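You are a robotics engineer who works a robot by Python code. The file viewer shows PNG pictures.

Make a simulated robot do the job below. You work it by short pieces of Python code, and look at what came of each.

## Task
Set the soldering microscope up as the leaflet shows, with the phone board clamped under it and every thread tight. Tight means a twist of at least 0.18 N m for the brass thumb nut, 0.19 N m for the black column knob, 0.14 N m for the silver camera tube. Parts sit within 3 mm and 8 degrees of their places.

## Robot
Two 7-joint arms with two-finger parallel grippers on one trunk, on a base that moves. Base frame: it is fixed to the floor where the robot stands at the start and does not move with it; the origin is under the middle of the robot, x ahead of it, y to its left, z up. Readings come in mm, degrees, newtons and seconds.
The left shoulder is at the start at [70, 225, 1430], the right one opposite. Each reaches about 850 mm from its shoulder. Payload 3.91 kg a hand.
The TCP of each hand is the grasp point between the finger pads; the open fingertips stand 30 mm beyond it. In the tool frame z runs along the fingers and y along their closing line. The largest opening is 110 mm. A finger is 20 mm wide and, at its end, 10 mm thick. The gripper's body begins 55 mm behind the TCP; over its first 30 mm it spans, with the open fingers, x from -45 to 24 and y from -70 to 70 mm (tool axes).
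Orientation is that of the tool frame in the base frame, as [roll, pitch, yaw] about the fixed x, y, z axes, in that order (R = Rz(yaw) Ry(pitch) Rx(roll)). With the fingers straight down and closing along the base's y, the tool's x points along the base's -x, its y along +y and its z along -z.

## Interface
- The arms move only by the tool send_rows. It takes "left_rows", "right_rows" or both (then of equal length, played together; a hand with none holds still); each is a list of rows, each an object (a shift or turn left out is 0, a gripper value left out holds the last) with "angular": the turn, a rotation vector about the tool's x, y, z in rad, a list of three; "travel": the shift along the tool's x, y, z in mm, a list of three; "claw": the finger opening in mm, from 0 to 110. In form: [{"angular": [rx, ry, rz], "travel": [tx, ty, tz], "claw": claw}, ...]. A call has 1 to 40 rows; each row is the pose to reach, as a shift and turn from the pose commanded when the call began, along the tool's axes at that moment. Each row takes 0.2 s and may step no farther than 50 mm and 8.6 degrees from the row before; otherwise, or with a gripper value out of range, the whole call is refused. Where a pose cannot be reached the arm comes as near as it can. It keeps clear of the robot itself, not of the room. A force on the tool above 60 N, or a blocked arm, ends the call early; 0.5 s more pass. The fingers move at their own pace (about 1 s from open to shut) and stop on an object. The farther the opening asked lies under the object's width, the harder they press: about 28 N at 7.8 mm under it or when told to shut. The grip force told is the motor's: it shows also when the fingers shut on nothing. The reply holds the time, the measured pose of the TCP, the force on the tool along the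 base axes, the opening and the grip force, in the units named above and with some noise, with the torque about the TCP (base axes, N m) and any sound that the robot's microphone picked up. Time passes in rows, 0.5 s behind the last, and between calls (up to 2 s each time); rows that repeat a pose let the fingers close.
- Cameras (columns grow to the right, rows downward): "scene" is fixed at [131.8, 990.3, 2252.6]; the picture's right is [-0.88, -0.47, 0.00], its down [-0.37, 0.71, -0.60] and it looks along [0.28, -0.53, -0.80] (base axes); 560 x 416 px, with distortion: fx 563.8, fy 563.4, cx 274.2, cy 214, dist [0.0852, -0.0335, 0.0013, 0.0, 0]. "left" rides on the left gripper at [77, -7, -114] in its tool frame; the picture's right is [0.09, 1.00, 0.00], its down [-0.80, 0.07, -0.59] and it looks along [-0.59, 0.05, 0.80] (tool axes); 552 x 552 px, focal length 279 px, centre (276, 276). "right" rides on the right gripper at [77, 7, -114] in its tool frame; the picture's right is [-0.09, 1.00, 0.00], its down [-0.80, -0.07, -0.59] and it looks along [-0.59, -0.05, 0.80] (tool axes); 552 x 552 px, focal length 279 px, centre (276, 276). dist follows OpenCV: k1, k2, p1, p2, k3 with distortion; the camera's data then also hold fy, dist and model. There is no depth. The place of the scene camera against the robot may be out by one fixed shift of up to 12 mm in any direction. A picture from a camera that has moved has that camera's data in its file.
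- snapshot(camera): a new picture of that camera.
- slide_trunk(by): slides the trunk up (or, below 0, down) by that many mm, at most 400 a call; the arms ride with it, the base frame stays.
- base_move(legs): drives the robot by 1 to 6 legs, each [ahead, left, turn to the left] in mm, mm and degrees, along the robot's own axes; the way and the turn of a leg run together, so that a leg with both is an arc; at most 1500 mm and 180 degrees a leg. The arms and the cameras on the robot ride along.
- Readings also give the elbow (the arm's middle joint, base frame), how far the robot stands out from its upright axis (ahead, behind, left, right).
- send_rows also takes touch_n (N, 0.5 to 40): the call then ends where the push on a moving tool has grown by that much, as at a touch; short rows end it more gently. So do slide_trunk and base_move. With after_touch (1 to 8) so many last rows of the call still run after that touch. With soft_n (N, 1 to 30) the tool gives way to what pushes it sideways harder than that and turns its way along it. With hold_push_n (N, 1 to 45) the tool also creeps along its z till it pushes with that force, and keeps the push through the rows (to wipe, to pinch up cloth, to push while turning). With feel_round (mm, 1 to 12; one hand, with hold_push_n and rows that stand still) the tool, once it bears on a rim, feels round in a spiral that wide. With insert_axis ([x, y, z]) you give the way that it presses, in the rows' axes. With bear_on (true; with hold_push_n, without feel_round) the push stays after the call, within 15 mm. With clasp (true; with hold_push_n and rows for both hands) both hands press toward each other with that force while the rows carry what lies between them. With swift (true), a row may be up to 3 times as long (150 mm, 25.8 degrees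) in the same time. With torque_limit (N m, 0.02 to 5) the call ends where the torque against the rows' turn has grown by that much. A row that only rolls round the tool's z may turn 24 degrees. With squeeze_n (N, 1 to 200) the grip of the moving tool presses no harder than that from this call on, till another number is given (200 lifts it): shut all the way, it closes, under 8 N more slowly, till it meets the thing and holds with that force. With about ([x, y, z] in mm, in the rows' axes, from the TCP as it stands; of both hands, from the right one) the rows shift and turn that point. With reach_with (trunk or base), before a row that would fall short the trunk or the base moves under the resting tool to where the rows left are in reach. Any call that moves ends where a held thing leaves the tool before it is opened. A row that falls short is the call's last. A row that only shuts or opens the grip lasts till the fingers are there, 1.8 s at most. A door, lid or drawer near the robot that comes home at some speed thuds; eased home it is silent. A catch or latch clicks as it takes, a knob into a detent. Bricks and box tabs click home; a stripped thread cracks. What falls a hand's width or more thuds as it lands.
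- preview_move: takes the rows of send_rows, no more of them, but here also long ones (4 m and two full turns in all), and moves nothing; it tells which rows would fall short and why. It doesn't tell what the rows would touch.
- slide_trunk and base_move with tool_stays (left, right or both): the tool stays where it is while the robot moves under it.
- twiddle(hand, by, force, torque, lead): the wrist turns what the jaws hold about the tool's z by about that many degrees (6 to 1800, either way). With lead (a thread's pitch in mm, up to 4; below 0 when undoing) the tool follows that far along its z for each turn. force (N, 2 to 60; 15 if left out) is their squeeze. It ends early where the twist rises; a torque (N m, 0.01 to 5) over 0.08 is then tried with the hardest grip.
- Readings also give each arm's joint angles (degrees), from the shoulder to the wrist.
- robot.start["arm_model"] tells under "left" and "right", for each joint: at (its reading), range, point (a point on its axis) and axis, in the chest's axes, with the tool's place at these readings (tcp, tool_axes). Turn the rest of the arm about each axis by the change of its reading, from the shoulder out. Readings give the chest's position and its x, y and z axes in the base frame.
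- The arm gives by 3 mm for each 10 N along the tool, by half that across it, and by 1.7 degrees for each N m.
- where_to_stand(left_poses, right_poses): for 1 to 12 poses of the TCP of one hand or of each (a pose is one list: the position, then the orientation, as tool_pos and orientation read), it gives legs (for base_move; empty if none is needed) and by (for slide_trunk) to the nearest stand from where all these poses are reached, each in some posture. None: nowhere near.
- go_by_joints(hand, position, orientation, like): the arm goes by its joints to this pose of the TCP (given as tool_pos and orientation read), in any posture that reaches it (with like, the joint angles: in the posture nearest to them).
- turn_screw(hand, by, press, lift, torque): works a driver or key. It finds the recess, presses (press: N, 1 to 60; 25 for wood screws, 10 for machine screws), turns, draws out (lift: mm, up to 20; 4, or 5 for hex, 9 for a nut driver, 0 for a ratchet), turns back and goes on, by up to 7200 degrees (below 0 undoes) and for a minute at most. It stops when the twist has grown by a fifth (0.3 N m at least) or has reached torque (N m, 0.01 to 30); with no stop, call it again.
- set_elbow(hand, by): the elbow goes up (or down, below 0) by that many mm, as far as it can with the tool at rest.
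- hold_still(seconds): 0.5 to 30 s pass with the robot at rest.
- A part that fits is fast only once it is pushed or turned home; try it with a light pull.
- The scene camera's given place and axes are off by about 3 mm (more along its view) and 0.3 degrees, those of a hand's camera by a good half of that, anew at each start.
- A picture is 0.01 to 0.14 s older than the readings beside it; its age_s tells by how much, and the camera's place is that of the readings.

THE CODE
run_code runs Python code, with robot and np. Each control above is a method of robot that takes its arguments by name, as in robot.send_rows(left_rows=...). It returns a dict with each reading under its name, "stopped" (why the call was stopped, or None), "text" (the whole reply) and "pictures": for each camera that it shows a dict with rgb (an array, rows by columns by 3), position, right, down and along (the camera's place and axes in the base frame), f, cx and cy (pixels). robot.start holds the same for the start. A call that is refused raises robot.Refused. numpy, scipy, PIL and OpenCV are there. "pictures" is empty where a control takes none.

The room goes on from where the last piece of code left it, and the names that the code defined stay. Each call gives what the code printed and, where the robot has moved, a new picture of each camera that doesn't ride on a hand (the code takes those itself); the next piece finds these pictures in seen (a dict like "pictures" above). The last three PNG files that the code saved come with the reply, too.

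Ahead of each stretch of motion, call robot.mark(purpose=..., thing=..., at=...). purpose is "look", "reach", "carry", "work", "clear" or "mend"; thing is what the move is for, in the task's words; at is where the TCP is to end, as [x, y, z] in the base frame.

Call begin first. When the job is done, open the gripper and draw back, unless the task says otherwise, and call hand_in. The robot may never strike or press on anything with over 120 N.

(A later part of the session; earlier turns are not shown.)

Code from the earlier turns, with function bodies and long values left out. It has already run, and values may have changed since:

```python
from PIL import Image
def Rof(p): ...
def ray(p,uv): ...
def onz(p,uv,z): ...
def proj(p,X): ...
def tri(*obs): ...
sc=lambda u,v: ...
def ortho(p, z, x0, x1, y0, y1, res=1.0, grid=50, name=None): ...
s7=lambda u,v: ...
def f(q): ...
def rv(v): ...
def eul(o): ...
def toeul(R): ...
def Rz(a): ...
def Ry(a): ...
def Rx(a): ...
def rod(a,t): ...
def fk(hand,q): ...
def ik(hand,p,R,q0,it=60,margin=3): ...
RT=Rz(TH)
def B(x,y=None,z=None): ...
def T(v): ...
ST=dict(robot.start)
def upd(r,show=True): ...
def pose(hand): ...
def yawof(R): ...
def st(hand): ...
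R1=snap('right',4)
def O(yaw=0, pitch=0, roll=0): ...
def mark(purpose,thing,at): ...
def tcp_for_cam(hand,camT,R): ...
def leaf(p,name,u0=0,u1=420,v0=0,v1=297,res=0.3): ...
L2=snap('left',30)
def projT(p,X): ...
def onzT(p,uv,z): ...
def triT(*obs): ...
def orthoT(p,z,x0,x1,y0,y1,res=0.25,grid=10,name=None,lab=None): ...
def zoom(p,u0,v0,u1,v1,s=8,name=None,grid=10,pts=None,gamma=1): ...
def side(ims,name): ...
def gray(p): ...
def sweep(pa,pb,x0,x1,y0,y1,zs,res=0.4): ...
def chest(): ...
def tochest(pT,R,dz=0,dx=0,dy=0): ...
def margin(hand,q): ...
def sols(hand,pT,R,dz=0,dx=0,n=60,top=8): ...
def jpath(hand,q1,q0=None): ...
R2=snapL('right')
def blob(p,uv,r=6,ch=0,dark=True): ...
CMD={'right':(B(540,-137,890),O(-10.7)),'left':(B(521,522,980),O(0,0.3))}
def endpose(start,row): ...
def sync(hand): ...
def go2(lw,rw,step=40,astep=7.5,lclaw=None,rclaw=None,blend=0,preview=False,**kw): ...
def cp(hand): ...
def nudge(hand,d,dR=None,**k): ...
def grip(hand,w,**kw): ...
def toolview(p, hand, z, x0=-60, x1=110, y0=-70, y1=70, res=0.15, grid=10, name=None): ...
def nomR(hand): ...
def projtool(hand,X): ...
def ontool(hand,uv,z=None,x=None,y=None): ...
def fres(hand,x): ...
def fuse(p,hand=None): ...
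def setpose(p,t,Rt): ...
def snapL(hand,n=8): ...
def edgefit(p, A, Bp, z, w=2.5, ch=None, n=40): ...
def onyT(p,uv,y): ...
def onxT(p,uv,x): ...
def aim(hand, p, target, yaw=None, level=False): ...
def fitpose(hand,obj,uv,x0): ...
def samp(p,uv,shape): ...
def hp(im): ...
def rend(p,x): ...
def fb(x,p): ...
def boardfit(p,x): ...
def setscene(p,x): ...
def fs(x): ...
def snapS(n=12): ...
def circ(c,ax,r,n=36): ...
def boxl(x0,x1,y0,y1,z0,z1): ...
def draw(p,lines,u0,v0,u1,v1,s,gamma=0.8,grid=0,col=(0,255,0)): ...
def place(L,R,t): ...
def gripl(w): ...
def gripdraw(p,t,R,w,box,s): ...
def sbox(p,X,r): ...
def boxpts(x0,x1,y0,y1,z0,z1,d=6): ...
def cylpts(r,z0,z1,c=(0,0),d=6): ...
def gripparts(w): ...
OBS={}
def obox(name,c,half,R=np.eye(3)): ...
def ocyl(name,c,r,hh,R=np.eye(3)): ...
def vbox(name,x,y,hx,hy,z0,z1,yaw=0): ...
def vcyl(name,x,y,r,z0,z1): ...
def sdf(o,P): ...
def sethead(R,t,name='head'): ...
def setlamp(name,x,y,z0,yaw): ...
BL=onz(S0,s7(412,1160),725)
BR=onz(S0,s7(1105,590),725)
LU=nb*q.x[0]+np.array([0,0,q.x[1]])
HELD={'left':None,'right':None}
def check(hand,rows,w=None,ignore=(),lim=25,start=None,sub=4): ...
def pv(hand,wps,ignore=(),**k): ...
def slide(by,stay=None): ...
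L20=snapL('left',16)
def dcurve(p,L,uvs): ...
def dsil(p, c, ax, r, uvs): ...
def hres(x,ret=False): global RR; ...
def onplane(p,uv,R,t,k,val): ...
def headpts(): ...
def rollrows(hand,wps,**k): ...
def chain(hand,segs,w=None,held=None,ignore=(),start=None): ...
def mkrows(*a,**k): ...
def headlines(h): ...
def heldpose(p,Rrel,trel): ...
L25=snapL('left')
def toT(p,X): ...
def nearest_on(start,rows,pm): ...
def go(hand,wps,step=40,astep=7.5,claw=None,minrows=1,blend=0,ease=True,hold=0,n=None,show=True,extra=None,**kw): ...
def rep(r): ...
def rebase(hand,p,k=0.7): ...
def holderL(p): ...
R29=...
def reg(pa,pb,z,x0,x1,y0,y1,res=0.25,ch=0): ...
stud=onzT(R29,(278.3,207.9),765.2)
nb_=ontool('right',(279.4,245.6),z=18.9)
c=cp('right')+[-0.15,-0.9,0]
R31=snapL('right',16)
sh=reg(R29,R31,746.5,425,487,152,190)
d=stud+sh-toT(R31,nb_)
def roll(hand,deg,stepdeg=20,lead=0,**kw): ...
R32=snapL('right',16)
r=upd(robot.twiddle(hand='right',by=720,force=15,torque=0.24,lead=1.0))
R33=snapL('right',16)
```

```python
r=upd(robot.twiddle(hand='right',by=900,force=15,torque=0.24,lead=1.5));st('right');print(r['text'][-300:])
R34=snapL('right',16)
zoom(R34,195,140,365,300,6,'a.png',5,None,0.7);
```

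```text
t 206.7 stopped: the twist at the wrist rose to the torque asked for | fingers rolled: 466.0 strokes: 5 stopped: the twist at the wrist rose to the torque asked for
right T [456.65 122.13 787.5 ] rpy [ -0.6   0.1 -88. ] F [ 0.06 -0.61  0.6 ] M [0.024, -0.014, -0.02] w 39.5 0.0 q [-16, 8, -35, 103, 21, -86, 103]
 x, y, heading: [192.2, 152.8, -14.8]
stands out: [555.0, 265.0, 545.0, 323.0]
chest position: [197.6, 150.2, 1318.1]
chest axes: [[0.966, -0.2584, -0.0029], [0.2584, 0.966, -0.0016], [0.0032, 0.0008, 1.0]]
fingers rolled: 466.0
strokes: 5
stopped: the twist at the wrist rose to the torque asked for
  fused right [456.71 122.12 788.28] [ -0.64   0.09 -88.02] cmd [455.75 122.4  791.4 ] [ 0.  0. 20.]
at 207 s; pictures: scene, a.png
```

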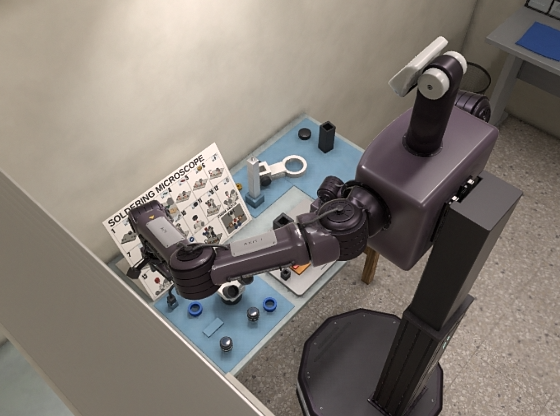

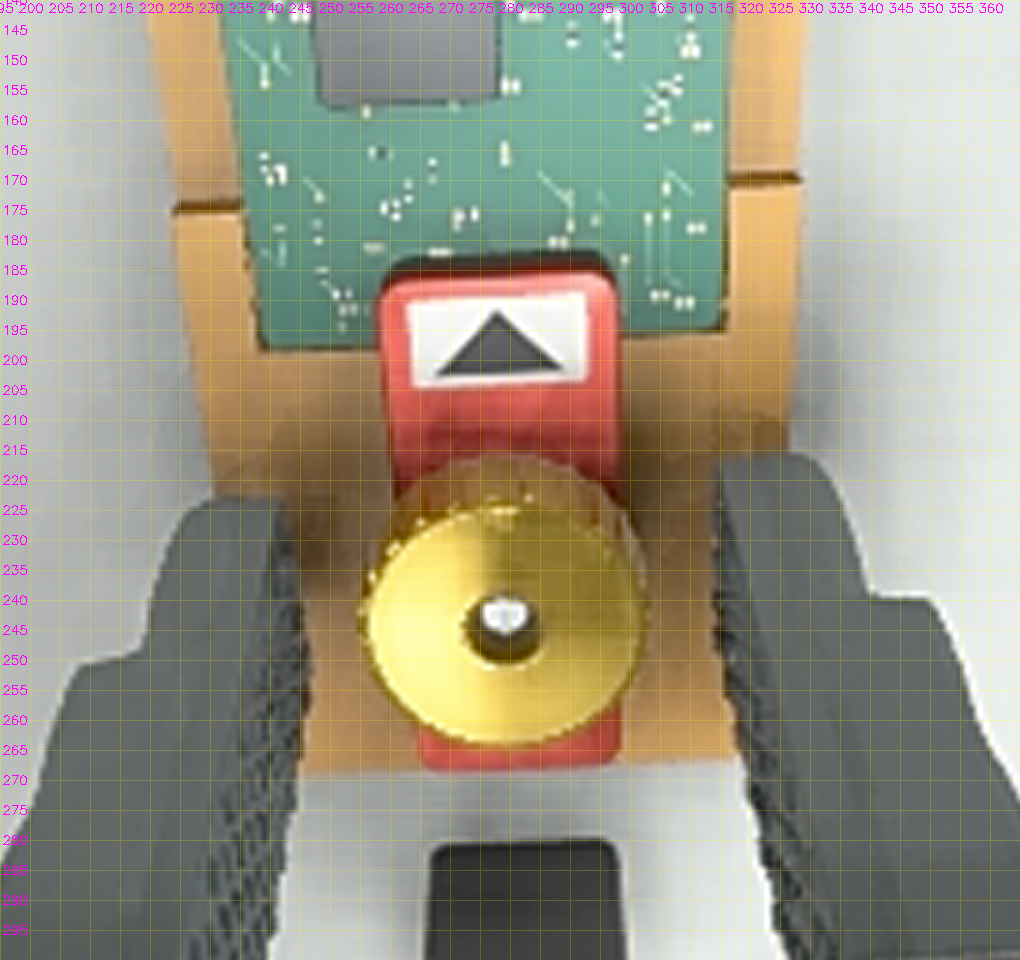

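```python
CMD['right']=(R34['ft'],O(-88));vcyl('nuts',455.9,121.8,13,753,768.5)
def armclear(hand,q,dx=0,dz=0,dy=0,lim=60):
    c,A=chest();c=c+B(dx,dy,dz);x,R,P,Ax=fk(hand,q);P=T(P@A.T+c);out=[]
    for nm,a,b,r_ in(('upper',P[1],P[3],60),('fore',P[3],P[4],48),('wr',P[4],P[5],48)):
        S=a+np.linspace(0,1,25)[:,None]*(b-a)
        for on,os_ in OBS.items():
            d=min(sdf(o,S).min() for o in os_)-r_
            if d<lim: out.append((round(float(d)),nm,on))
    return sorted(out),T(Ax@A.T)
def posecheck(hand,p_,R_,w,**k): return check(hand,[{'travel':[0,0,0],'angular':[0,0,0]}],w=w,start=(B(p_),R_),sub=1,**k)
# wall and leaflet edge
print('table back edge',onzT(R1,(282,272),723),onzT(R1,(540,254),723),onzT(R2,(545,292),723))
print('leaflet right edge',T(BR),T(BR+LU))
a=draw(L20,[T(np.array([BR,BR+LU])),T(np.array([BR,BL]))],380,150,552,330,4);b=draw(L2,[T(np.array([BR,BR+LU])),T(np.array([BL+LU,BR+LU]))],0,0,120,330,2.2);c_=draw(L25,[T(np.array([BR,BR+LU])),T(np.array([BR,BL]))],0,0,200,200,3.5)
side([a,b,c_],'a.png')
for yaw,tilt in((90,0),(55,6),(45,6)):
    R_=O(yaw)@Rx(tilt);print(yaw,tilt,T(R_[:,2]))
    p_=np.array([818.8,159.6,738-5])-T(R_[:,2])*25;posecheck('right',p_,R_,40,lim=40)
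    for dx,dz in((100,-80),(130,-60),(130,0),(160,0)):
        q,ok=ik('right',*tochest(p_,R_,dz,dx),[70,20,-115,60,-50,-10,60]);cl,Ax=armclear('right',q,dx,dz);print('  ',dx,dz,ok,q.round(),cl,Ax[5])
```

```text
table back edge [ 899.9  -286.77  723.  ] [903.39 214.49 723.  ] [911.53 268.15 723.  ]
leaflet right edge [688.3 222.1 725. ] [842.04 218.62 980.73]
90 0 [-0.  0. -1.]
clear: right [(-1.0, 'held', 'nut2', 'row 1/1'), (1.0, 'held', 'table', 'row 1/1'), (3.0, 'fingers', 'table', 'row 1/1'), (6.4, 'wrist', 'leaflet', 'row 1/1'), (6.6, 'fingers', 'nut2', 'row 1/1'), (14.8, 'body', 'column', 'row 1/1'), (17.0, 'body', 'leaflet', 'row 1/1'), (19.2, 'wrist', 'column', 'row 1/1'), (25.3, 'fingers', 'colstand', 'row 1/1'), (27.2, 'body', 'wall', 'row 1/1'), (31.6, 'wrist', 'wall', 'row 1/1'), (33.8, 'fingers', 'column', 'row 1/1')]
   100 -80 True [  73.   -7. -116.   32.  -63.   11.   45.] [(7, 'wr', 'leaflet'), (20, 'fore', 'leaflet'), (21, 'wr', 'column'), (33, 'wr', 'wall'), (43, 'fore', 'wall'), (48, 'fore', 'column')] [0.71 0.7  0.  ]
   130 -60 True [  72.   -1. -115.   43.  -61.    4.   49.] [(8, 'wr', 'leaflet'), (21, 'wr', 'column'), (22, 'fore', 'leaflet'), (33, 'wr', 'wall'), (38, 'fore', 'wall'), (53, 'fore', 'column')] [0.65 0.76 0.  ]
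   130 0 True [  62.  -13. -122.   18.  -55.   13.   43.] [(6, 'wr', 'leaflet'), (19, 'fore', 'leaflet'), (20, 'wr', 'column'), (33, 'wr', 'wall'), (45, 'fore', 'wall'), (47, 'fore', 'column')] [0.73 0.68 0.  ]
   160 0 True [  65.   -3. -117.   40.  -55.    2.   49.] [(8, 'wr', 'leaflet'), (21, 'wr', 'column'), (23, 'fore', 'leaflet'), (33, 'wr', 'wall'), (35, 'fore', 'wall'), (55, 'fore', 'column')] [0.65 0.76 0.  ]
55 6 [ 0.09 -0.06 -0.99]
clear: right [(-2.0, 'wrist', 'leaflet', 'row 1/1'), (-1.9, 'held', 'nut2', 'row 1/1'), (-0.3, 'held', 'table', 'row 1/1'), (-0.1, 'fingers', 'table', 'row 1/1'), (0.7, 'wrist', 'column', 'row 1/1'), (3.1, 'body', 'column', 'row 1/1'), (4.5, 'body', 'leaflet', 'row 1/1'), (5.0, 'camera', 'column', 'row 1/1'), (6.0, 'fingers', 'nut2', 'row 1/1'), (23.4, 'fingers', 'colstand', 'row 1/1'), (27.8, 'fingers', 'column', 'row 1/1'), (29.7, 'body', 'wall', 'row 1/1'), (34.0, 'fingers', 'leaflet', 'row 1/1')]
   100 -80 True [  71.   -3. -105.   38.  -65.   -7.   78.] [(-2, 'wr', 'leaflet'), (2, 'wr', 'column'), (24, 'fore', 'leaflet'), (44, 'fore', 'column'), (52, 'fore', 'wall'), (52, 'wr', 'wall')] [0.73 0.68 0.02]
   130 -60 True [  69.    1. -105.   47.  -64.  -11.   82.] [(-2, 'wr', 'leaflet'), (2, 'wr', 'column'), (23, 'fore', 'leaflet'), (46, 'fore', 'column'), (47, 'fore', 'wall'), (47, 'wr', 'wall')] [0.68 0.74 0.01]
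   130 0 True [  61.   -7. -109.   28.  -57.   -7.   75.] [(-2, 'wr', 'leaflet'), (2, 'wr', 'column'), (24, 'fore', 'leaflet'), (44, 'fore', 'column'), (52, 'fore', 'wall'), (52, 'wr', 'wall')] [0.77 0.64 0.03]
   160 0 True [  62.   -0. -107.   44.  -57.  -14.   81.] [(-2, 'wr', 'leaflet'), (2, 'wr', 'column'), (24, 'fore', 'leaflet'), (45, 'fore', 'wall'), (45, 'wr', 'wall'), (47, 'fore', 'column')] [0.7  0.72 0.02]
45 6 [ 0.07 -0.07 -0.99]
clear: right [(-2.8, 'camera', 'column', 'row 1/1'), (-2.5, 'wrist', 'leaflet', 'row 1/1'), (-1.9, 'held', 'nut2', 'row 1/1'), (-0.3, 'held', 'table', 'row 1/1'), (-0.1, 'fingers', 'table', 'row 1/1'), (3.3, 'wrist', 'column', 'row 1/1'), (6.0, 'fingers', 'nut2', 'row 1/1'), (6.7, 'body', 'leaflet', 'row 1/1'), (13.8, 'body', 'column', 'row 1/1'), (26.3, 'fingers', 'colstand', 'row 1/1'), (31.1, 'fingers', 'leaflet', 'row 1/1'), (31.5, 'body', 'wall', 'row 1/1'), (32.6, 'fingers', 'column', 'row 1/1')]
   100 -80 True [  70.   -5. -103.   34.  -67.   -8.   86.] [(-5, 'wr', 'leaflet'), (5, 'wr', 'column'), (20, 'fore', 'leaflet'), (45, 'fore', 'column'), (48, 'fore', 'wall'), (48, 'wr', 'wall')] [0.76 0.65 0.01]
   130 -60 True [  68.    0. -103.   44.  -66.  -13.   90.] [(-5, 'wr', 'leaflet'), (5, 'wr', 'column'), (20, 'fore', 'leaflet'), (43, 'fore', 'wall'), (43, 'wr', 'wall'), (48, 'fore', 'column')] [ 0.7   0.71 -0.  ]
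   130 0 True [  60.  -10. -106.   23.  -58.   -8.   81.] [(-5, 'wr', 'leaflet'), (5, 'wr', 'column'), (20, 'fore', 'leaflet'), (46, 'fore', 'column'), (48, 'fore', 'wall'), (48, 'wr', 'wall')] [0.81 0.59 0.02]
   160 0 True [  61.   -1. -105.   41.  -59.  -15.   89.] [(-5, 'wr', 'leaflet'), (5, 'wr', 'column'), (20, 'fore', 'leaflet'), (41, 'fore', 'wall'), (41, 'wr', 'wall'), (50, 'fore', 'column')] [0.73 0.69 0.  ]
at 207 s; pictures: a.png
```

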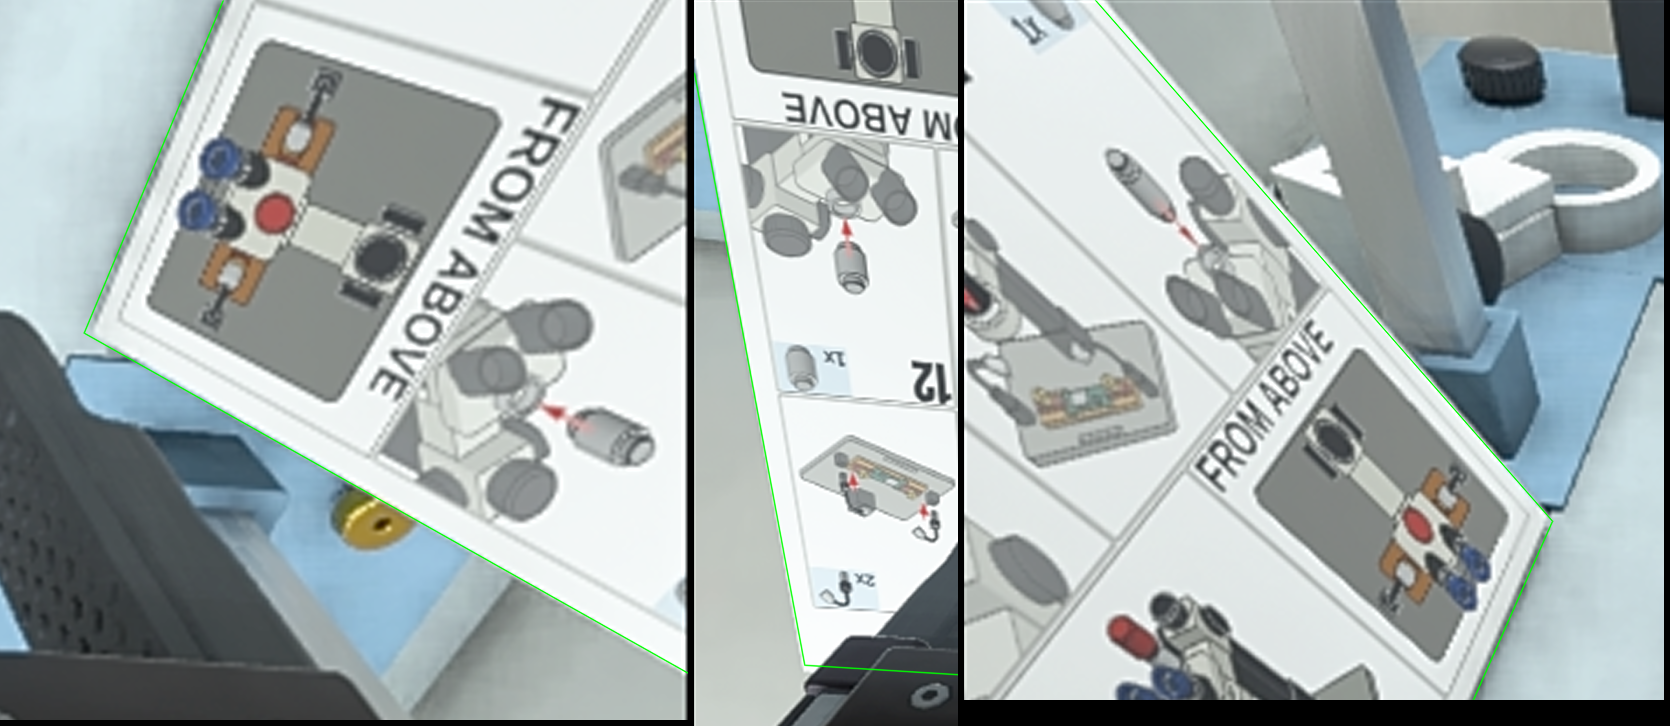

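```python
HELD['right']=None
for yaw,tilt in((65,-7),(55,-7),(45,-7),(45,-5)):
    R_=O(yaw)@Rx(tilt);print(yaw,tilt,T(R_[:,2]))
    p_=np.array([818.8,159.6,734])-T(R_[:,2])*25.5;posecheck('right',p_,R_,38,lim=30)
    for dx,dz in((130,-60),(160,0),(160,-50)):
        q,ok=ik('right',*tochest(p_,R_,dz,dx),[70,20,-115,60,-50,-10,60]);cl,Ax=armclear('right',q,dx,dz,lim=35);print('  ',dx,dz,ok,q.round(),cl)
print('near reach from forward stands')
for dx,dz in((160,110),(100,110),(60,50)):
    for hand,p_,R_,q0 in(('right',[456.6,257.6,790],O(200),[60,0,-115,85,-55,-15,0]),('left',[456.5,62,800],O(-270),[60,0,-115,85,-55,-15,-80]),('left',[456.5,318,800],O(-90),[60,20,-115,85,-55,-15,60])):
        q,ok=ik(hand,*tochest(p_,R_,dz,dx),q0);print(dx,dz,hand,p_,ok,q.round())
```

```text
65 -7 [-0.11  0.05 -0.99]
clear: right [(-3.2, 'wrist', 'wall', 'row 1/1'), (1.0, 'fingers', 'table', 'row 1/1'), (4.9, 'fingers', 'nut2', 'row 1/1'), (7.6, 'body', 'wall', 'row 1/1'), (18.4, 'wrist', 'leaflet', 'row 1/1'), (18.6, 'body', 'column', 'row 1/1'), (23.3, 'body', 'leaflet', 'row 1/1'), (28.0, 'fingers', 'colstand', 'row 1/1')]
   130 -60 True [  69.   -7. -110.   25.  -67.   12.   62.] [(9, 'wr', 'wall'), (10, 'fore', 'wall'), (15, 'wr', 'leaflet'), (23, 'fore', 'leaflet')]
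   160 0 True [  62.   -9. -112.   21.  -61.   11.   62.] [(9, 'wr', 'wall'), (10, 'fore', 'wall'), (15, 'wr', 'leaflet'), (24, 'fore', 'leaflet')]
   160 -50 True [  68.    1. -106.   42.  -66.    4.   69.] [(4, 'fore', 'wall'), (4, 'wr', 'wall'), (19, 'wr', 'leaflet'), (31, 'fore', 'leaflet')]
55 -7 [-0.1   0.07 -0.99]
clear: right [(-0.0, 'wrist', 'wall', 'row 1/1'), (1.0, 'fingers', 'table', 'row 1/1'), (4.9, 'fingers', 'nut2', 'row 1/1'), (9.9, 'body', 'wall', 'row 1/1'), (18.6, 'body', 'column', 'row 1/1'), (22.4, 'wrist', 'leaflet', 'row 1/1'), (25.0, 'body', 'leaflet', 'row 1/1'), (29.2, 'fingers', 'colstand', 'row 1/1')]
   130 -60 True [  68.   -4. -105.   29.  -67.    7.   71.] [(10, 'fore', 'wall'), (10, 'wr', 'wall'), (22, 'wr', 'leaflet'), (32, 'fore', 'leaflet')]
   160 0 True [  62.   -6. -108.   26.  -61.    6.   71.] [(9, 'fore', 'wall'), (9, 'wr', 'wall'), (22, 'wr', 'leaflet'), (33, 'fore', 'leaflet')]
   160 -50 True [  67.    3. -103.   44.  -66.    1.   77.] [(5, 'fore', 'wall'), (5, 'wr', 'wall'), (24, 'wr', 'leaflet')]
45 -7 [-0.09  0.09 -0.99]
clear: right [(1.0, 'fingers', 'table', 'row 1/1'), (4.3, 'wrist', 'wall', 'row 1/1'), (4.9, 'fingers', 'nut2', 'row 1/1'), (14.4, 'body', 'wall', 'row 1/1'), (20.2, 'body', 'column', 'row 1/1'), (25.5, 'wrist', 'leaflet', 'row 1/1'), (27.4, 'camera', 'column', 'row 1/1'), (28.5, 'body', 'leaflet', 'row 1/1')]
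   130 -60 True [  68.   -2. -102.   33.  -67.    4.   81.] [(11, 'fore', 'wall'), (11, 'wr', 'wall'), (27, 'wr', 'leaflet')]
   160 0 True [  61.   -3. -104.   29.  -60.    2.   80.] [(10, 'fore', 'wall'), (10, 'wr', 'wall'), (27, 'wr', 'leaflet')]
   160 -50 True [  66.    5. -100.   46.  -65.   -2.   86.] [(7, 'fore', 'wall'), (7, 'wr', 'wall'), (27, 'wr', 'leaflet')]
45 -5 [-0.06  0.06 -1.  ]
clear: right [(2.0, 'fingers', 'table', 'row 1/1'), (5.1, 'fingers', 'nut2', 'row 1/1'), (11.9, 'wrist', 'wall', 'row 1/1'), (17.4, 'body', 'wall', 'row 1/1'), (18.1, 'body', 'column', 'row 1/1'), (19.8, 'wrist', 'leaflet', 'row 1/1'), (23.1, 'camera', 'column', 'row 1/1'), (24.7, 'body', 'leaflet', 'row 1/1'), (29.8, 'wrist', 'column', 'row 1/1')]
   130 -60 True [  68.   -1. -102.   35.  -66.    1.   83.] [(16, 'fore', 'wall'), (16, 'wr', 'wall'), (22, 'wr', 'leaflet'), (34, 'wr', 'column')]
   160 0 True [  61.   -2. -104.   32.  -60.   -1.   81.] [(15, 'fore', 'wall'), (15, 'wr', 'wall'), (22, 'wr', 'leaflet'), (34, 'wr', 'column')]
   160 -50 True [  66.    5. -100.   48.  -65.   -4.   88.] [(11, 'fore', 'wall'), (11, 'wr', 'wall'), (22, 'wr', 'leaflet'), (34, 'wr', 'column')]
near reach from forward stands
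160 110 right [456.6, 257.6, 790] True [  48.  -14. -136.   73.  -46.  -30.  -18.]
160 110 left [456.5, 62, 800] True [  40.  -20. -126.   59.  -53.  -33.  -97.]
160 110 left [456.5, 318, 800] True [  47.   28. -130.   99.  -30.  -45.   59.]
100 110 right [456.6, 257.6, 790] True [  52.  -13. -134.   69.  -46.  -23.  -23.]
100 110 left [456.5, 62, 800] True [  44.  -20. -124.   54.  -53.  -26. -101.]
100 110 left [456.5, 318, 800] True [  51.   28. -126.   95.  -35.  -38.   59.]
60 50 right [456.6, 257.6, 790] True [  62.   -9. -128.   79.  -52.  -21.  -20.]
60 50 left [456.5, 62, 800] True [  58.  -20. -124.   66.  -58.  -19.  -91.]
60 50 left [456.5, 318, 800] True [  59.   32. -121.  103.  -46.  -36.   64.]
at 207 s; pictures: none, as the robot has not moved
```

```python
q,ok=ik('left',*tochest(cp('left'),CMD['left'][1],0,165),ST['left_joint angles']);print(ok,q.round())
w=[(cp('right')+[0,0,40],None),([470,70,860],O(-10)),([480,40,860],O(45))]
if pv('right',w,blend=20,astep=8.2)>0.5:
    mark('clear','brass thumb nut',[480,40,860])
    go('right',w,blend=20,astep=8.2)
    print(ST['right_elbow'])
    for e_ in sols('right',cp('right'),CMD['right'][1],n=40,top=8): pass
```

```text
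True [  76.   87. -107.  111.  -61.  -11.   21.]
19 rows: right hand would fall short: row 15, 16, 17, 18, 19 (row 15: the arm would meet the robot's body; short by 3.0 mm and 6.0 degrees; another posture of the arm reaches the last pose; with reach_with the robot looks for a place from which the rows are in reach)
clear: right [(6.0, 'fingers', 'nuts', 'row 1/19'), (12.6, 'fingers', 'clamps', 'row 1/19'), (15.5, 'fingers', 'holder', 'row 1/19'), (16.4, 'fingers', 'studs', 'row 1/19')]
t 210.0 stopped: None | right hand out of reach, approached as far as the arm can: row 15 (row 15: the arm would meet the robot's body; short by 3.0 mm and 5.0 degrees)
right T [475.73  56.63 857.  ] rpy [ 0.5  0.6 13.5] F [-0.1  -0.03  0.5 ] M [-0.009, -0.044, 0.0] w 39.5 0.1 q [-21, 1, -11, 117, -20, -97, 17]
[116.3, -64.7, 1031.4]
   [-19, 7, -19, 116, 8, -96, -1] margin 18 elbow [ -14. -256. -288.]
   [-16, 11, -25, 115, 26, -97, -12] margin 17 elbow [  -1. -274. -289.]
   [-20, -3, -6, 115, -34, -98, 25] margin 17 elbow [ -17. -209. -289.]
   [66, 41, -103, 111, -68, -26, 143] margin 15 elbow [ 281. -408. -100.]
   [89, 31, -132, 113, -50, -16, 153] margin 15 elbow [ 330. -365.  -18.]
   [-8, 17, -38, 112, 60, -101, -32] margin 14 elbow [  41. -303. -289.]
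   [-16, -13, 5, 111, -66, -102, 44] margin 9 elbow [   4. -159. -287.]
   [46, 42, -79, 109, -80, -35, 137] margin 3 elbow [ 238. -412. -159.]
at 210 s; pictures: scene
```

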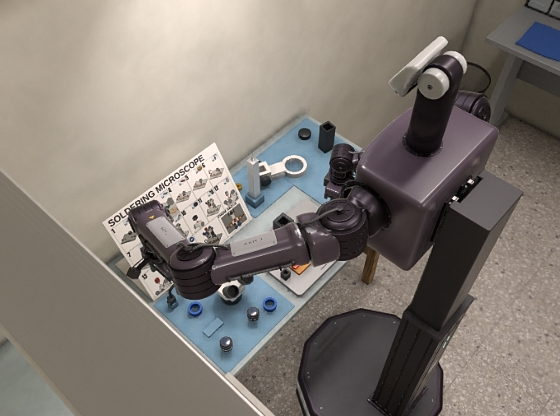

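```python
def pv(hand,wps,ignore=(),**k):
    rows=mkrows(hand,wps,start=CMD[hand],**k);r=robot.preview_move(**{hand+'_rows':rows});print(len(rows),'rows:',r['text']);d=check(hand,rows,ignore=ignore)
    return d if 'every row is in reach' in r['text'] else -99
def jcheck(hand,q1,n=24):
    q0=np.array(ST[hand+'_joint angles'],float);c,A=chest();G=gripparts(ST[hand+'_grip_width']);best={}
    if HELD[hand] is not None: G['held']=HELD[hand]
    for t in np.linspace(0,1,n):
        x,R,P,_=fk(hand,q0+(np.array(q1)-q0)*t);tt=T(c+A@x);RR_=RT.T@A@R
        for pn,Pp in G.items():
            Pw=Pp@RR_.T+tt
            for on,os_ in OBS.items():
                d=min(sdf(o,Pw).min() for o in os_)
                if d<best.get(on,(80,))[0]: best[on]=(round(d),pn,round(t,2))
    print(best)
for tgt in([480,40,900],[500,-40,900]):
    q1,ok=ik('right',*tochest(tgt,O(45)),[75,38,-112,110,-62,-22,115]);print(ok,q1.round());jpath('right',q1);jcheck('right',q1)
```

```text
True [  79.   44. -111.  118.  -68.  -20.  117.]
0.0 [471.  57. 859.] z [-0.01  0.01 -1.  ] elbow [ 127.  -32. 1032.]
0.12 [548. 138. 920.] z [ 0.31  0.12 -0.94] elbow [ 191.  -56. 1020.]
0.25 [575. 216. 977.] z [ 0.49  0.28 -0.83] elbow [ 254.  -80. 1024.]
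0.38 [ 562.  274. 1006.] z [ 0.52  0.44 -0.74] elbow [ 312. -104. 1043.]
0.5 [ 532.  299. 1002.] z [ 0.44  0.53 -0.72] elbow [ 363. -129. 1075.]
0.62 [504. 283. 972.] z [ 0.33  0.52 -0.79] elbow [ 403. -153. 1118.]
0.75 [488. 227. 934.] z [ 0.21  0.41 -0.89] elbow [ 430. -177. 1167.]
0.88 [484. 141. 906.] z [ 0.11  0.22 -0.97] elbow [ 443. -201. 1219.]
1.0 [480.  40. 900.] z [ 0.  0. -1.] elbow [ 441. -224. 1269.]
{'studs': (72, 'fingers', np.float64(0.0)), 'lampsock': (66, 'fingers', np.float64(0.0)), 'redcam': (73, 'fingers', np.float64(0.0)), 'clamps': (76, 'fingers', np.float64(0.0)), 'nuts': (65, 'fingers', np.float64(0.0))}
True [  83.   58. -114.  117.  -64.  -17.  101.]
0.0 [471.  57. 859.] z [-0.01  0.01 -1.  ] elbow [ 127.  -32. 1032.]
0.12 [550. 131. 917.] z [ 0.31  0.09 -0.94] elbow [ 193.  -65. 1021.]
0.25 [579. 198. 965.] z [ 0.5   0.24 -0.84] elbow [ 257.  -98. 1028.]
0.38 [573. 243. 984.] z [ 0.53  0.37 -0.76] elbow [ 316. -130. 1053.]
0.5 [554. 251. 972.] z [ 0.47  0.44 -0.76] elbow [ 363. -162. 1091.]
0.62 [538. 217. 942.] z [ 0.37  0.42 -0.83] elbow [ 395. -193. 1140.]
0.75 [529. 146. 912.] z [ 0.27  0.3  -0.92] elbow [ 410. -222. 1192.]
0.88 [520.  54. 897.] z [ 0.15  0.14 -0.98] elbow [ 408. -250. 1244.]
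1.0 [500. -40. 900.] z [-0.  0. -1.] elbow [ 390. -274. 1288.]
{'studs': (72, 'fingers', np.float64(0.0)), 'lampsock': (66, 'fingers', np.float64(0.0)), 'redcam': (73, 'fingers', np.float64(0.0)), 'clamps': (76, 'fingers', np.float64(0.0)), 'nuts': (65, 'fingers', np.float64(0.0))}
at 210 s; pictures: none, as the robot has not moved
```

```python
def gbj(hand,pT,R,like):
    r=upd(robot.go_by_joints(hand=hand,position=[float(v) for v in B(pT)],orientation=[float(v) for v in toeul(R)],like=[float(v) for v in like]));CMD[hand]=(B(pT),R);st(hand);return r
def drive(ahead,left=0,stay=None):
    a=np.array(ST['robot x, y, heading']);r=upd(robot.base_move(legs=[[ahead,left,0]],tool_stays=stay) if stay else robot.base_move(legs=[[ahead,left,0]]))
    b=np.array(ST['robot x, y, heading']);print('base',T([b[0],b[1],0]),b[2])
    for hd in('left','right'):
        CMD[hd]=(pose(hd)[0],CMD[hd][1] if stay in(hd,'both') else Rz(b[2]-a[2])@CMD[hd][1]);st(hd)
    return r
mark('reach','brass thumb nut',[821,157,760])
q1,ok=ik('right',*tochest([500,-20,900],O(45)),[80,52,-113,117,-65,-18,105])
gbj('right',[500,-20,900],O(45),q1)
drive(165,0,'left')
R35=snapL('right',8);rebase('right',R35,1)
Rn=O(45)@Rx(-4);zn_=T(Rn[:,2]);gN=np.array([818.8,159.6,733.5])-zn_*25.5;print(gN)
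w=[([790,40,880],Rn),(gN+[2,-45,85],None),(gN+[0,-4,42],None)]
pv('right',w,blend=25,claw=40)
```

```text
t 213.9 stopped: None | 
right T [500.31 -19.41 900.5 ] rpy [-0.1 -0.1 45. ] F [ 0.46 -0.19 -0.2 ] M [-0.012, 0.007, 0.01] w 39.5 0.1 q [77, 56, -108, 118, -67, -20, 104]
t 218.1 stopped: None | 
base [313.58 196.64   0.  ] -15.0
left T [641.56 607.91 900.1 ] rpy [  0.   -0.1 -90.4] F [ 0.03  1.04 -0.1 ] M [0.008, -0.029, 0.01] w 98.0 0.0 q [73, 88, -104, 111, -60, -12, 20]
right T [666.16 -20.08 900.8 ] rpy [-0.   0.  45.1] F [ 0.53  0.35 -0.1 ] M [0.034, -0.012, 0.0] w 39.5 0.0 q [77, 55, -108, 117, -67, -20, 104]
  fused right [665.73 -20.5  901.26] [-0.03 -0.16 45.04] cmd [666.16 -20.08 900.8 ] [ 0.   0.  44.8]
[820.06 158.34 758.94]
9 rows: every row is in reach
clear: right [(11.6, 'body', 'leaflet', 'row 9/9'), (15.1, 'wrist', 'wall', 'row 7/9'), (17.0, 'body', 'column', 'row 9/9'), (18.3, 'body', 'wall', 'row 7/9'), (19.1, 'wrist', 'leaflet', 'row 9/9'), (23.8, 'camera', 'column', 'row 9/9')]
at 218 s; pictures: scene
```

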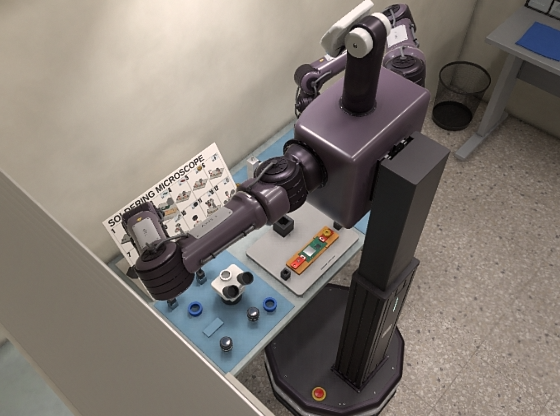

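```python
go('right',w[:2],blend=25,claw=40)
R36=snapL('right',12)
Ls=[T(np.array([BR,BR+LU])),circ([818.8,159.6,738.3],[0,0,1],13)]+boxl(720,750,143.5,173.5,760,930)+boxl(711.5,758.5,135,182,725,760)
Image.fromarray(draw(R36,Ls,0,0,552,330,2.6)).save('a.png')
zoom(R35,0,0,552,330,2.6,'b.png',0);
```

```text
t 220.0 stopped: None | 
right T [821.57 113.78 842.8 ] rpy [ 3.7 -0.2 45. ] F [1.2  0.53 0.8 ] M [0.012, -0.007, 0.0] w 39.5 0.0 q [72, 17, -104, 66, -65, -4, 94]
  fused right [821.35 113.37 843.39] [ 3.71 -0.3  44.99] cmd [822.06 113.34 843.94] [ 4.  0. 45.]
at 220 s; pictures: scene, a.png, b.png
```

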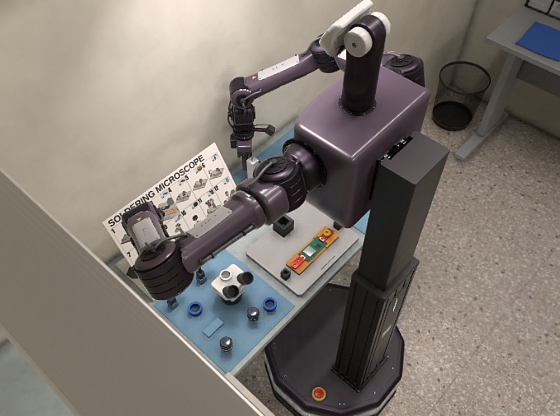

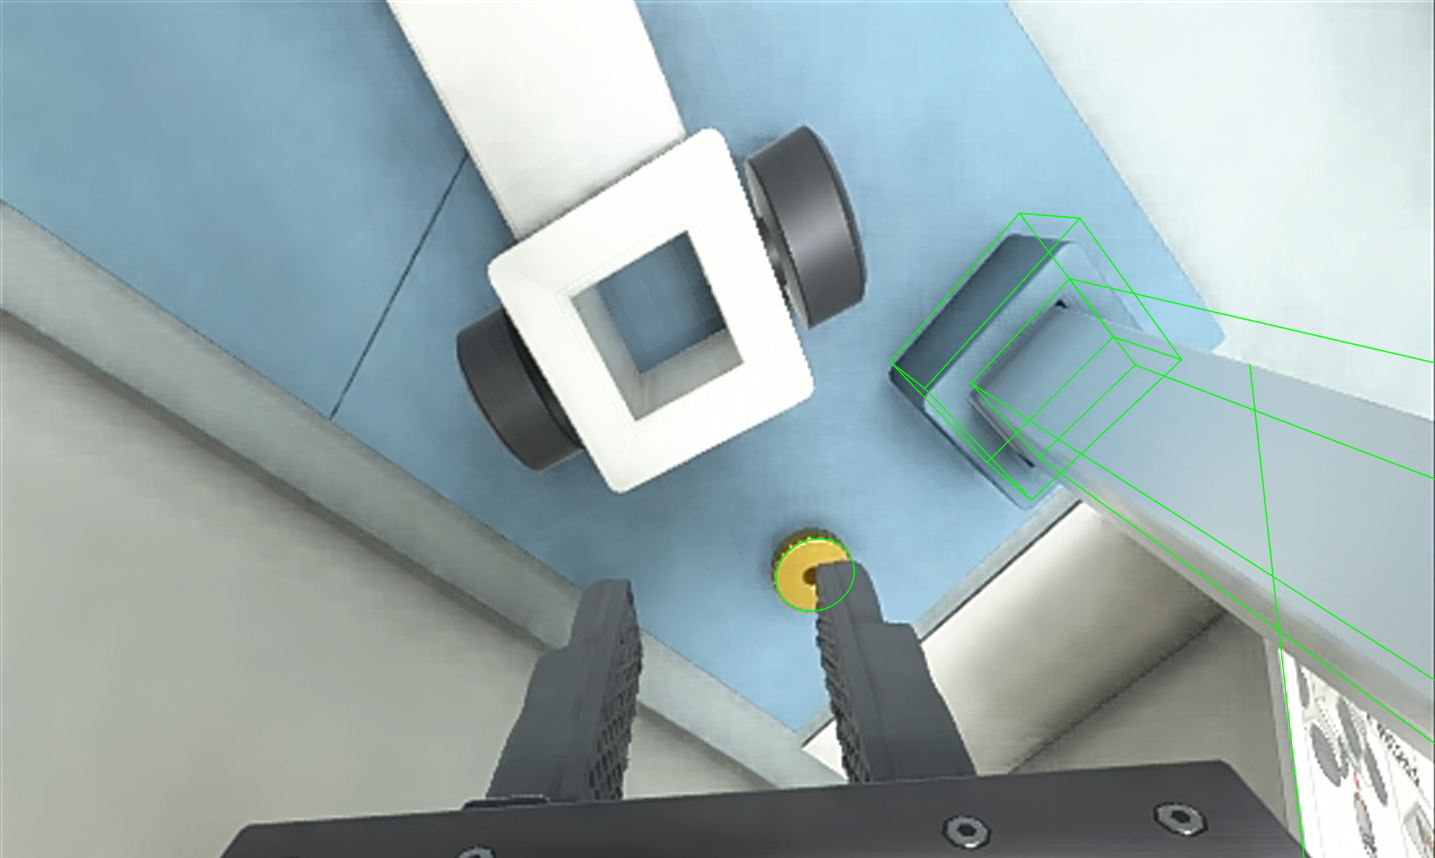

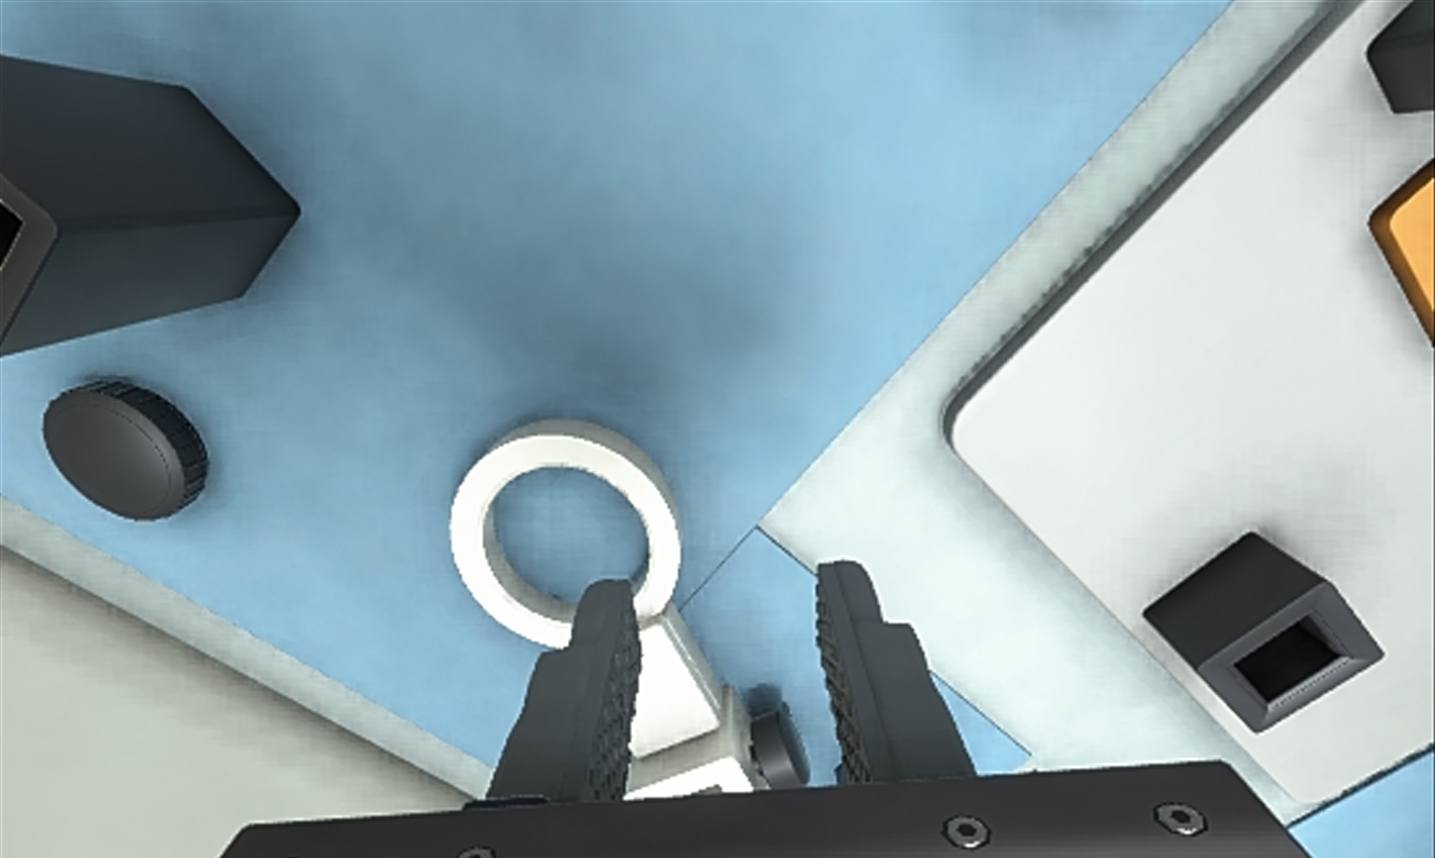

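```python
w=[(gN+[1,-8,42],None),(gN-zn_*22,None)]
if pv('right',w,blend=10,step=15)>3:
    go('right',w,blend=10,step=15)
    R37=snapL('right',16)
    zoom(R37,220,160,340,280,7,'a.png',5,projT(R37,[[818.8,159.6,738.8]]),0.8);
```

```text
7 rows: every row is in reach
clear: right [(13.8, 'fingers', 'nut2', 'row 7/7'), (13.8, 'wrist', 'wall', 'row 1/7'), (14.6, 'body', 'leaflet', 'row 6/7'), (17.0, 'body', 'wall', 'row 1/7'), (17.2, 'wrist', 'leaflet', 'row 7/7'), (18.0, 'body', 'column', 'row 5/7'), (22.4, 'camera', 'column', 'row 7/7'), (23.9, 'fingers', 'table', 'row 7/7')]
t 222.4 stopped: None | 
right T [821.03 159.37 779.2 ] rpy [ 3.7 -0.3 45. ] F [-0.24  0.14 -0.4 ] M [-0.034, 0.012, 0.0] w 39.5 0.1 q [65, 3, -107, 47, -59, -3, 90]
  fused right [820.47 159.19 780.47] [ 3.67 -0.26 45.01] cmd [821.14 157.26 780.88] [ 4.  0. 45.]
at 222 s; pictures: scene, a.png
```

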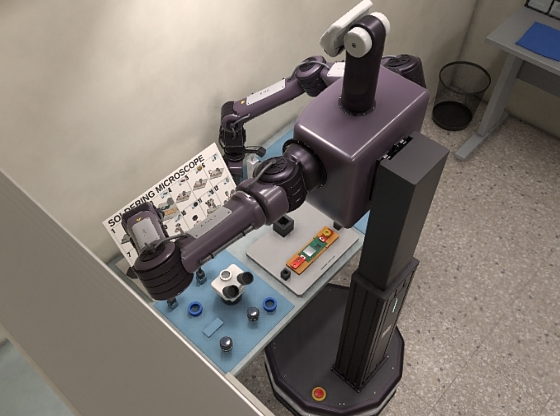

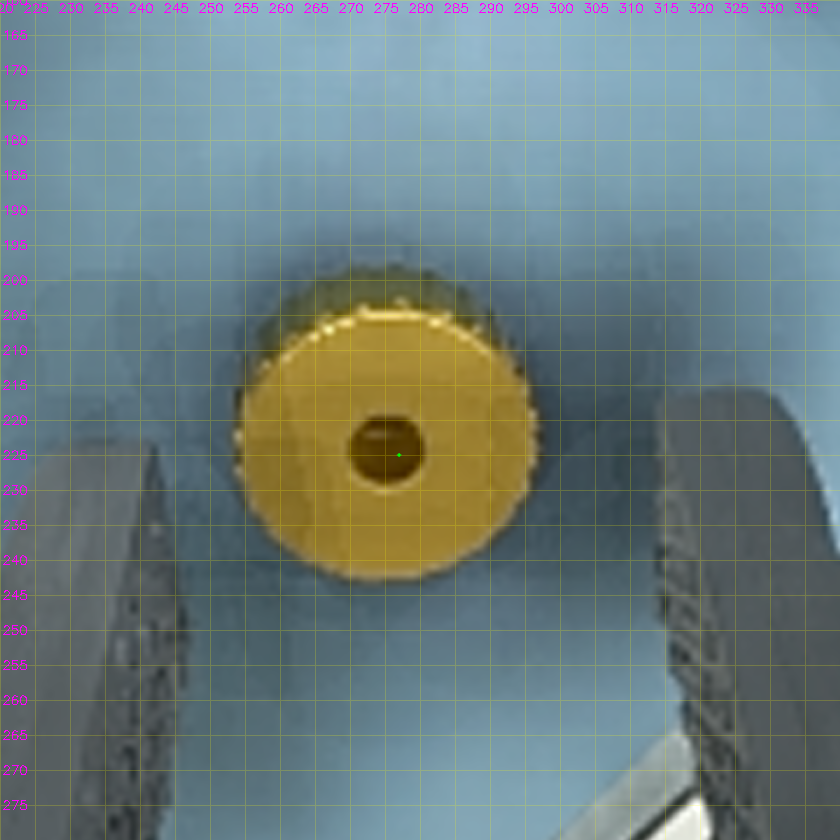

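```python
n2=onzT(R37,(275.2,224.3),738.5);print(n2)
zz=T(R37['fR'][:,2]);g=np.array([n2[0],n2[1],733.5])-zz*24.5
t_=aim('right',R37,g);OBS.pop('nut2')
go('right',[(t_-zz*10,None),(t_,None)],step=10)
R38=snapL('right',8)
grip('right',0)
R39=snapL('right',12)
side([zoom(p,235,205,325,295,8,None,5,projtool('right',[[0,0,19.5]]),0.8) for p in(R38,R39)],'a.png')
```

```text
[819.24 158.6  738.5 ]
t 223.6 stopped: None | 
right T [820.06 155.6  757.6 ] rpy [ 3.8 -0.1 45.1] F [ 0.21  0.37 -0.5 ] M [-0.012, -0.034, 0.01] w 39.5 0.0 q [62, 0, -108, 40, -57, -1, 87]
  fused right [820.07 156.04 758.63] [ 3.86 -0.12 45.12] cmd [820.94 155.48 758.37] [ 4.  0. 45.]
t 224.4 stopped: None | 
right T [821.75 156.25 759.7 ] rpy [ 3.8 -0.1 45.1] F [0.17 1.29 1.1 ] M [-0.019, -0.005, -0.01] w 24.6 28.1 q [62, 0, -108, 40, -58, -1, 87]
  fused right [821.21 155.56 759.87] [ 3.84 -0.12 45.06] cmd [820.94 155.48 758.37] [ 4.  0. 45.]
at 224 s; pictures: scene, a.png
```

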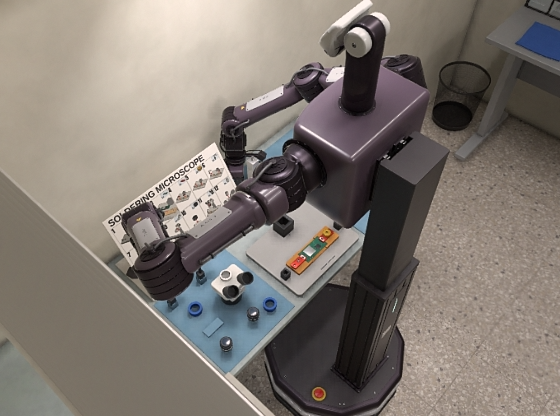

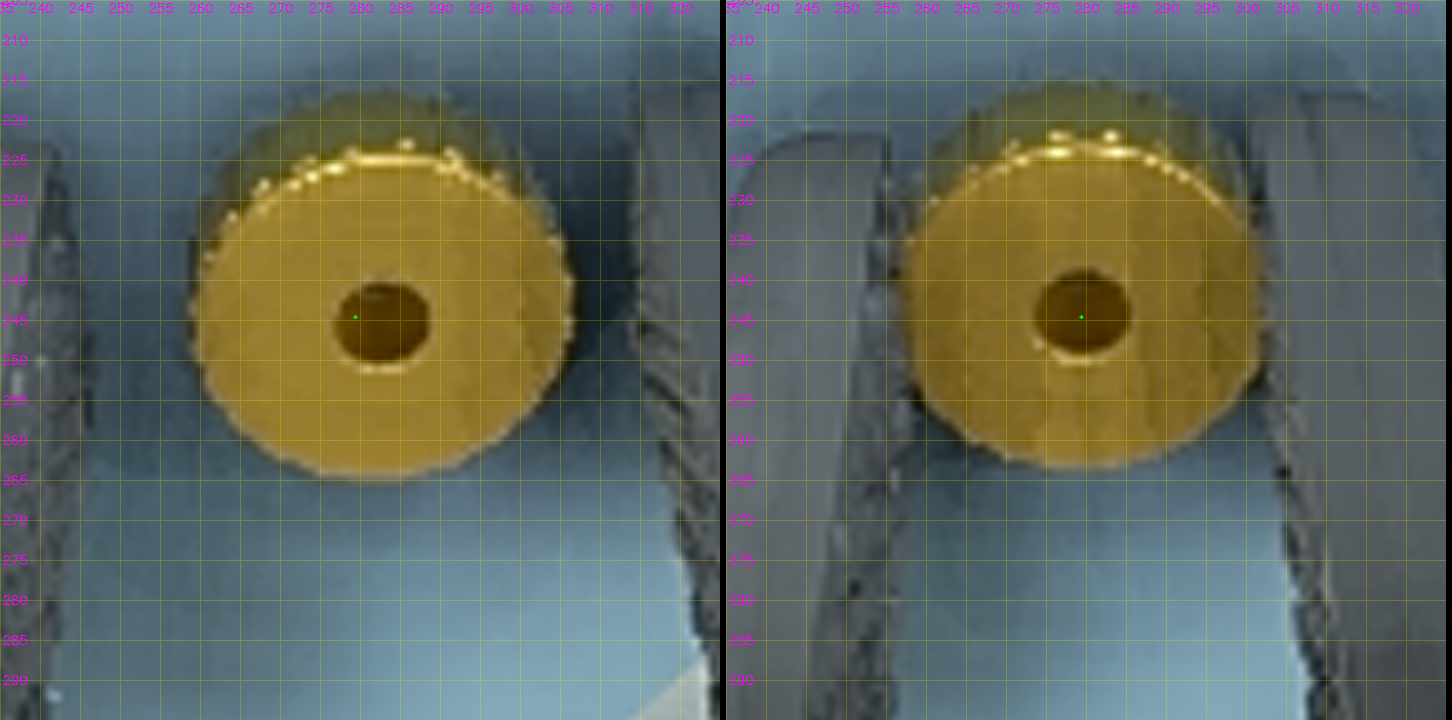

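```python
HELD['right']=cylpts(13,19,33,d=4)
w=[(cp('right')-zn_*25,None),(gN+[1,-14,45],None),(gN+[1,-50,85],None),([780,40,880],O(60)),([640,30,880],O(140))]
if pv('right',w,blend=15,step=30,astep=8.2)>1:
    mark('carry','brass thumb nut',[456.6,257.6,792])
    go('right',w,blend=15,step=30,astep=8.2)
def wts(left=None,right=None):
    f_=lambda L:[[float(v) for v in list(B(p_))+list(toeul(R_))] for p_,R_ in L]
    k={}
    if left:k['left_poses']=f_(left)
    if right:k['right_poses']=f_(right)
    print(robot.where_to_stand(**k)['text'].replace('\n','; '))
wts(right=[([456.6,257.6,790],O(y)) for y in(0,90,180,270)]+[([456.6,257.6,850],O(280))])
wts(left=[([456.5,61.7,800],O(90)),([456.5,61.7,860],O(90)),([456.5,317.6,800],O(-90)),([643,610,785],O(-90))])
wts(right=[([735,158.5,915],O(90)),([580,189.5,1060],O(90)),([717,-194,815],O(90)),([789,73,770],O(65)),([815,-190,757],O(0))])
```

```text
18 rows: every row is in reach
clear: right [(3.8, 'held', 'table', 'row 1/18'), (6.2, 'fingers', 'table', 'row 1/18'), (14.1, 'wrist', 'wall', 'row 1/18'), (17.3, 'body', 'wall', 'row 1/18'), (17.9, 'body', 'column', 'row 4/18'), (18.7, 'body', 'leaflet', 'row 2/18'), (20.3, 'wrist', 'leaflet', 'row 1/18'), (23.8, 'camera', 'column', 'row 1/18'), (24.1, 'fingers', 'bracket', 'row 4/18')]
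t 228.5 stopped: None | 
right T [640.24  29.11 879.4 ] rpy [ -0.1   0.3 140.3] F [0.55 0.66 0.  ] M [0.002, 0.032, -0.03] w 24.6 28.3 q [85, 42, -124, 118, -57, -20, 22]
legs: []; by: 0.0
legs: []; by: 0.0
legs: []; by: -100.0
at 229 s; pictures: scene
```

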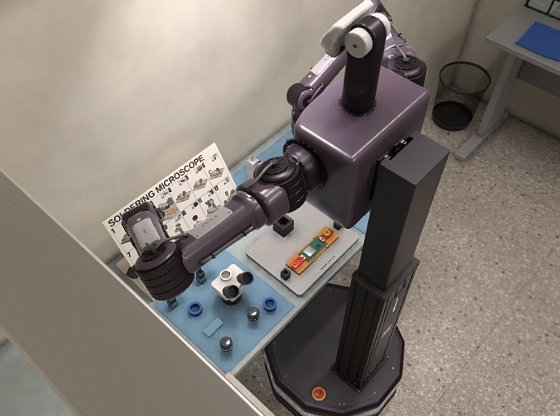

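```python
drive(-100,0,'left')
R40=snapL('right',4);rebase('right',R40,0.8)
w=[([470,200,870],O(240)),([456.6,257.6,858],O(290)),([456.6,257.6,833],None)]
pv('right',w,blend=25,astep=8.2)
```

```text
t 231.3 stopped: None | 
base [215.93 193.01   0.  ] -15.2
left T [642.67 606.44 899.2 ] rpy [  0.1  -0.1 -90.5] F [0.57 0.57 0.  ] M [0.005, 0.022, -0.04] w 98.0 0.0 q [74, 72, -100, 92, -65, -6, 20]
right T [539.35  28.34 879.1 ] rpy [  0.    0.2 140. ] F [ 0.08 -0.29 -1.3 ] M [-0.009, -0.044, -0.01] w 24.6 27.8 q [85, 42, -124, 118, -57, -20, 22]
  fused right [538.87  28.2  879.55] [  0.05   0.15 139.96] cmd [539.35  28.34 879.1 ] [  0.    0.  139.8]
20 rows: every row is in reach
clear: right []
at 231 s; pictures: scene
```

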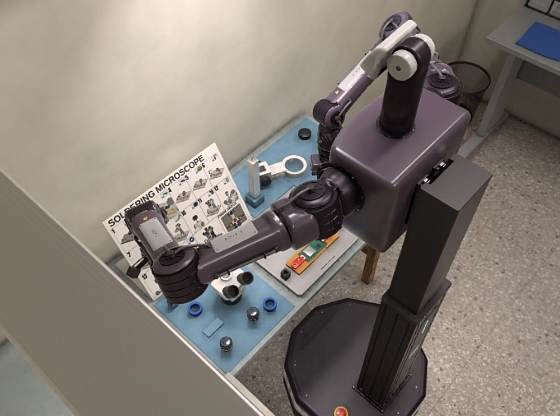

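```python
go('right',w,blend=25,astep=8.2)
R41=snapL('right',16)
zoom(R41,210,130,350,300,6.5,'a.png',5,projT(R41,[[456.6,257.6,765.2],[456.7,275.7,753.3]]),0.8);
```

```text
t 235.7 stopped: None | 
right T [458.52 257.04 830.4 ] rpy [  0.6  -0.2 -70. ] F [-0.63 -0.37 -0.6 ] M [0.01, -0.039, 0.01] w 24.6 28.6 q [76, -10, -125, 97, -59, -19, -94]
  fused right [458.08 256.98 831.48] [  0.55  -0.24 -69.98] cmd [456.6 257.6 833. ] [  0.   0. -70.]
at 236 s; pictures: scene, a.png
```

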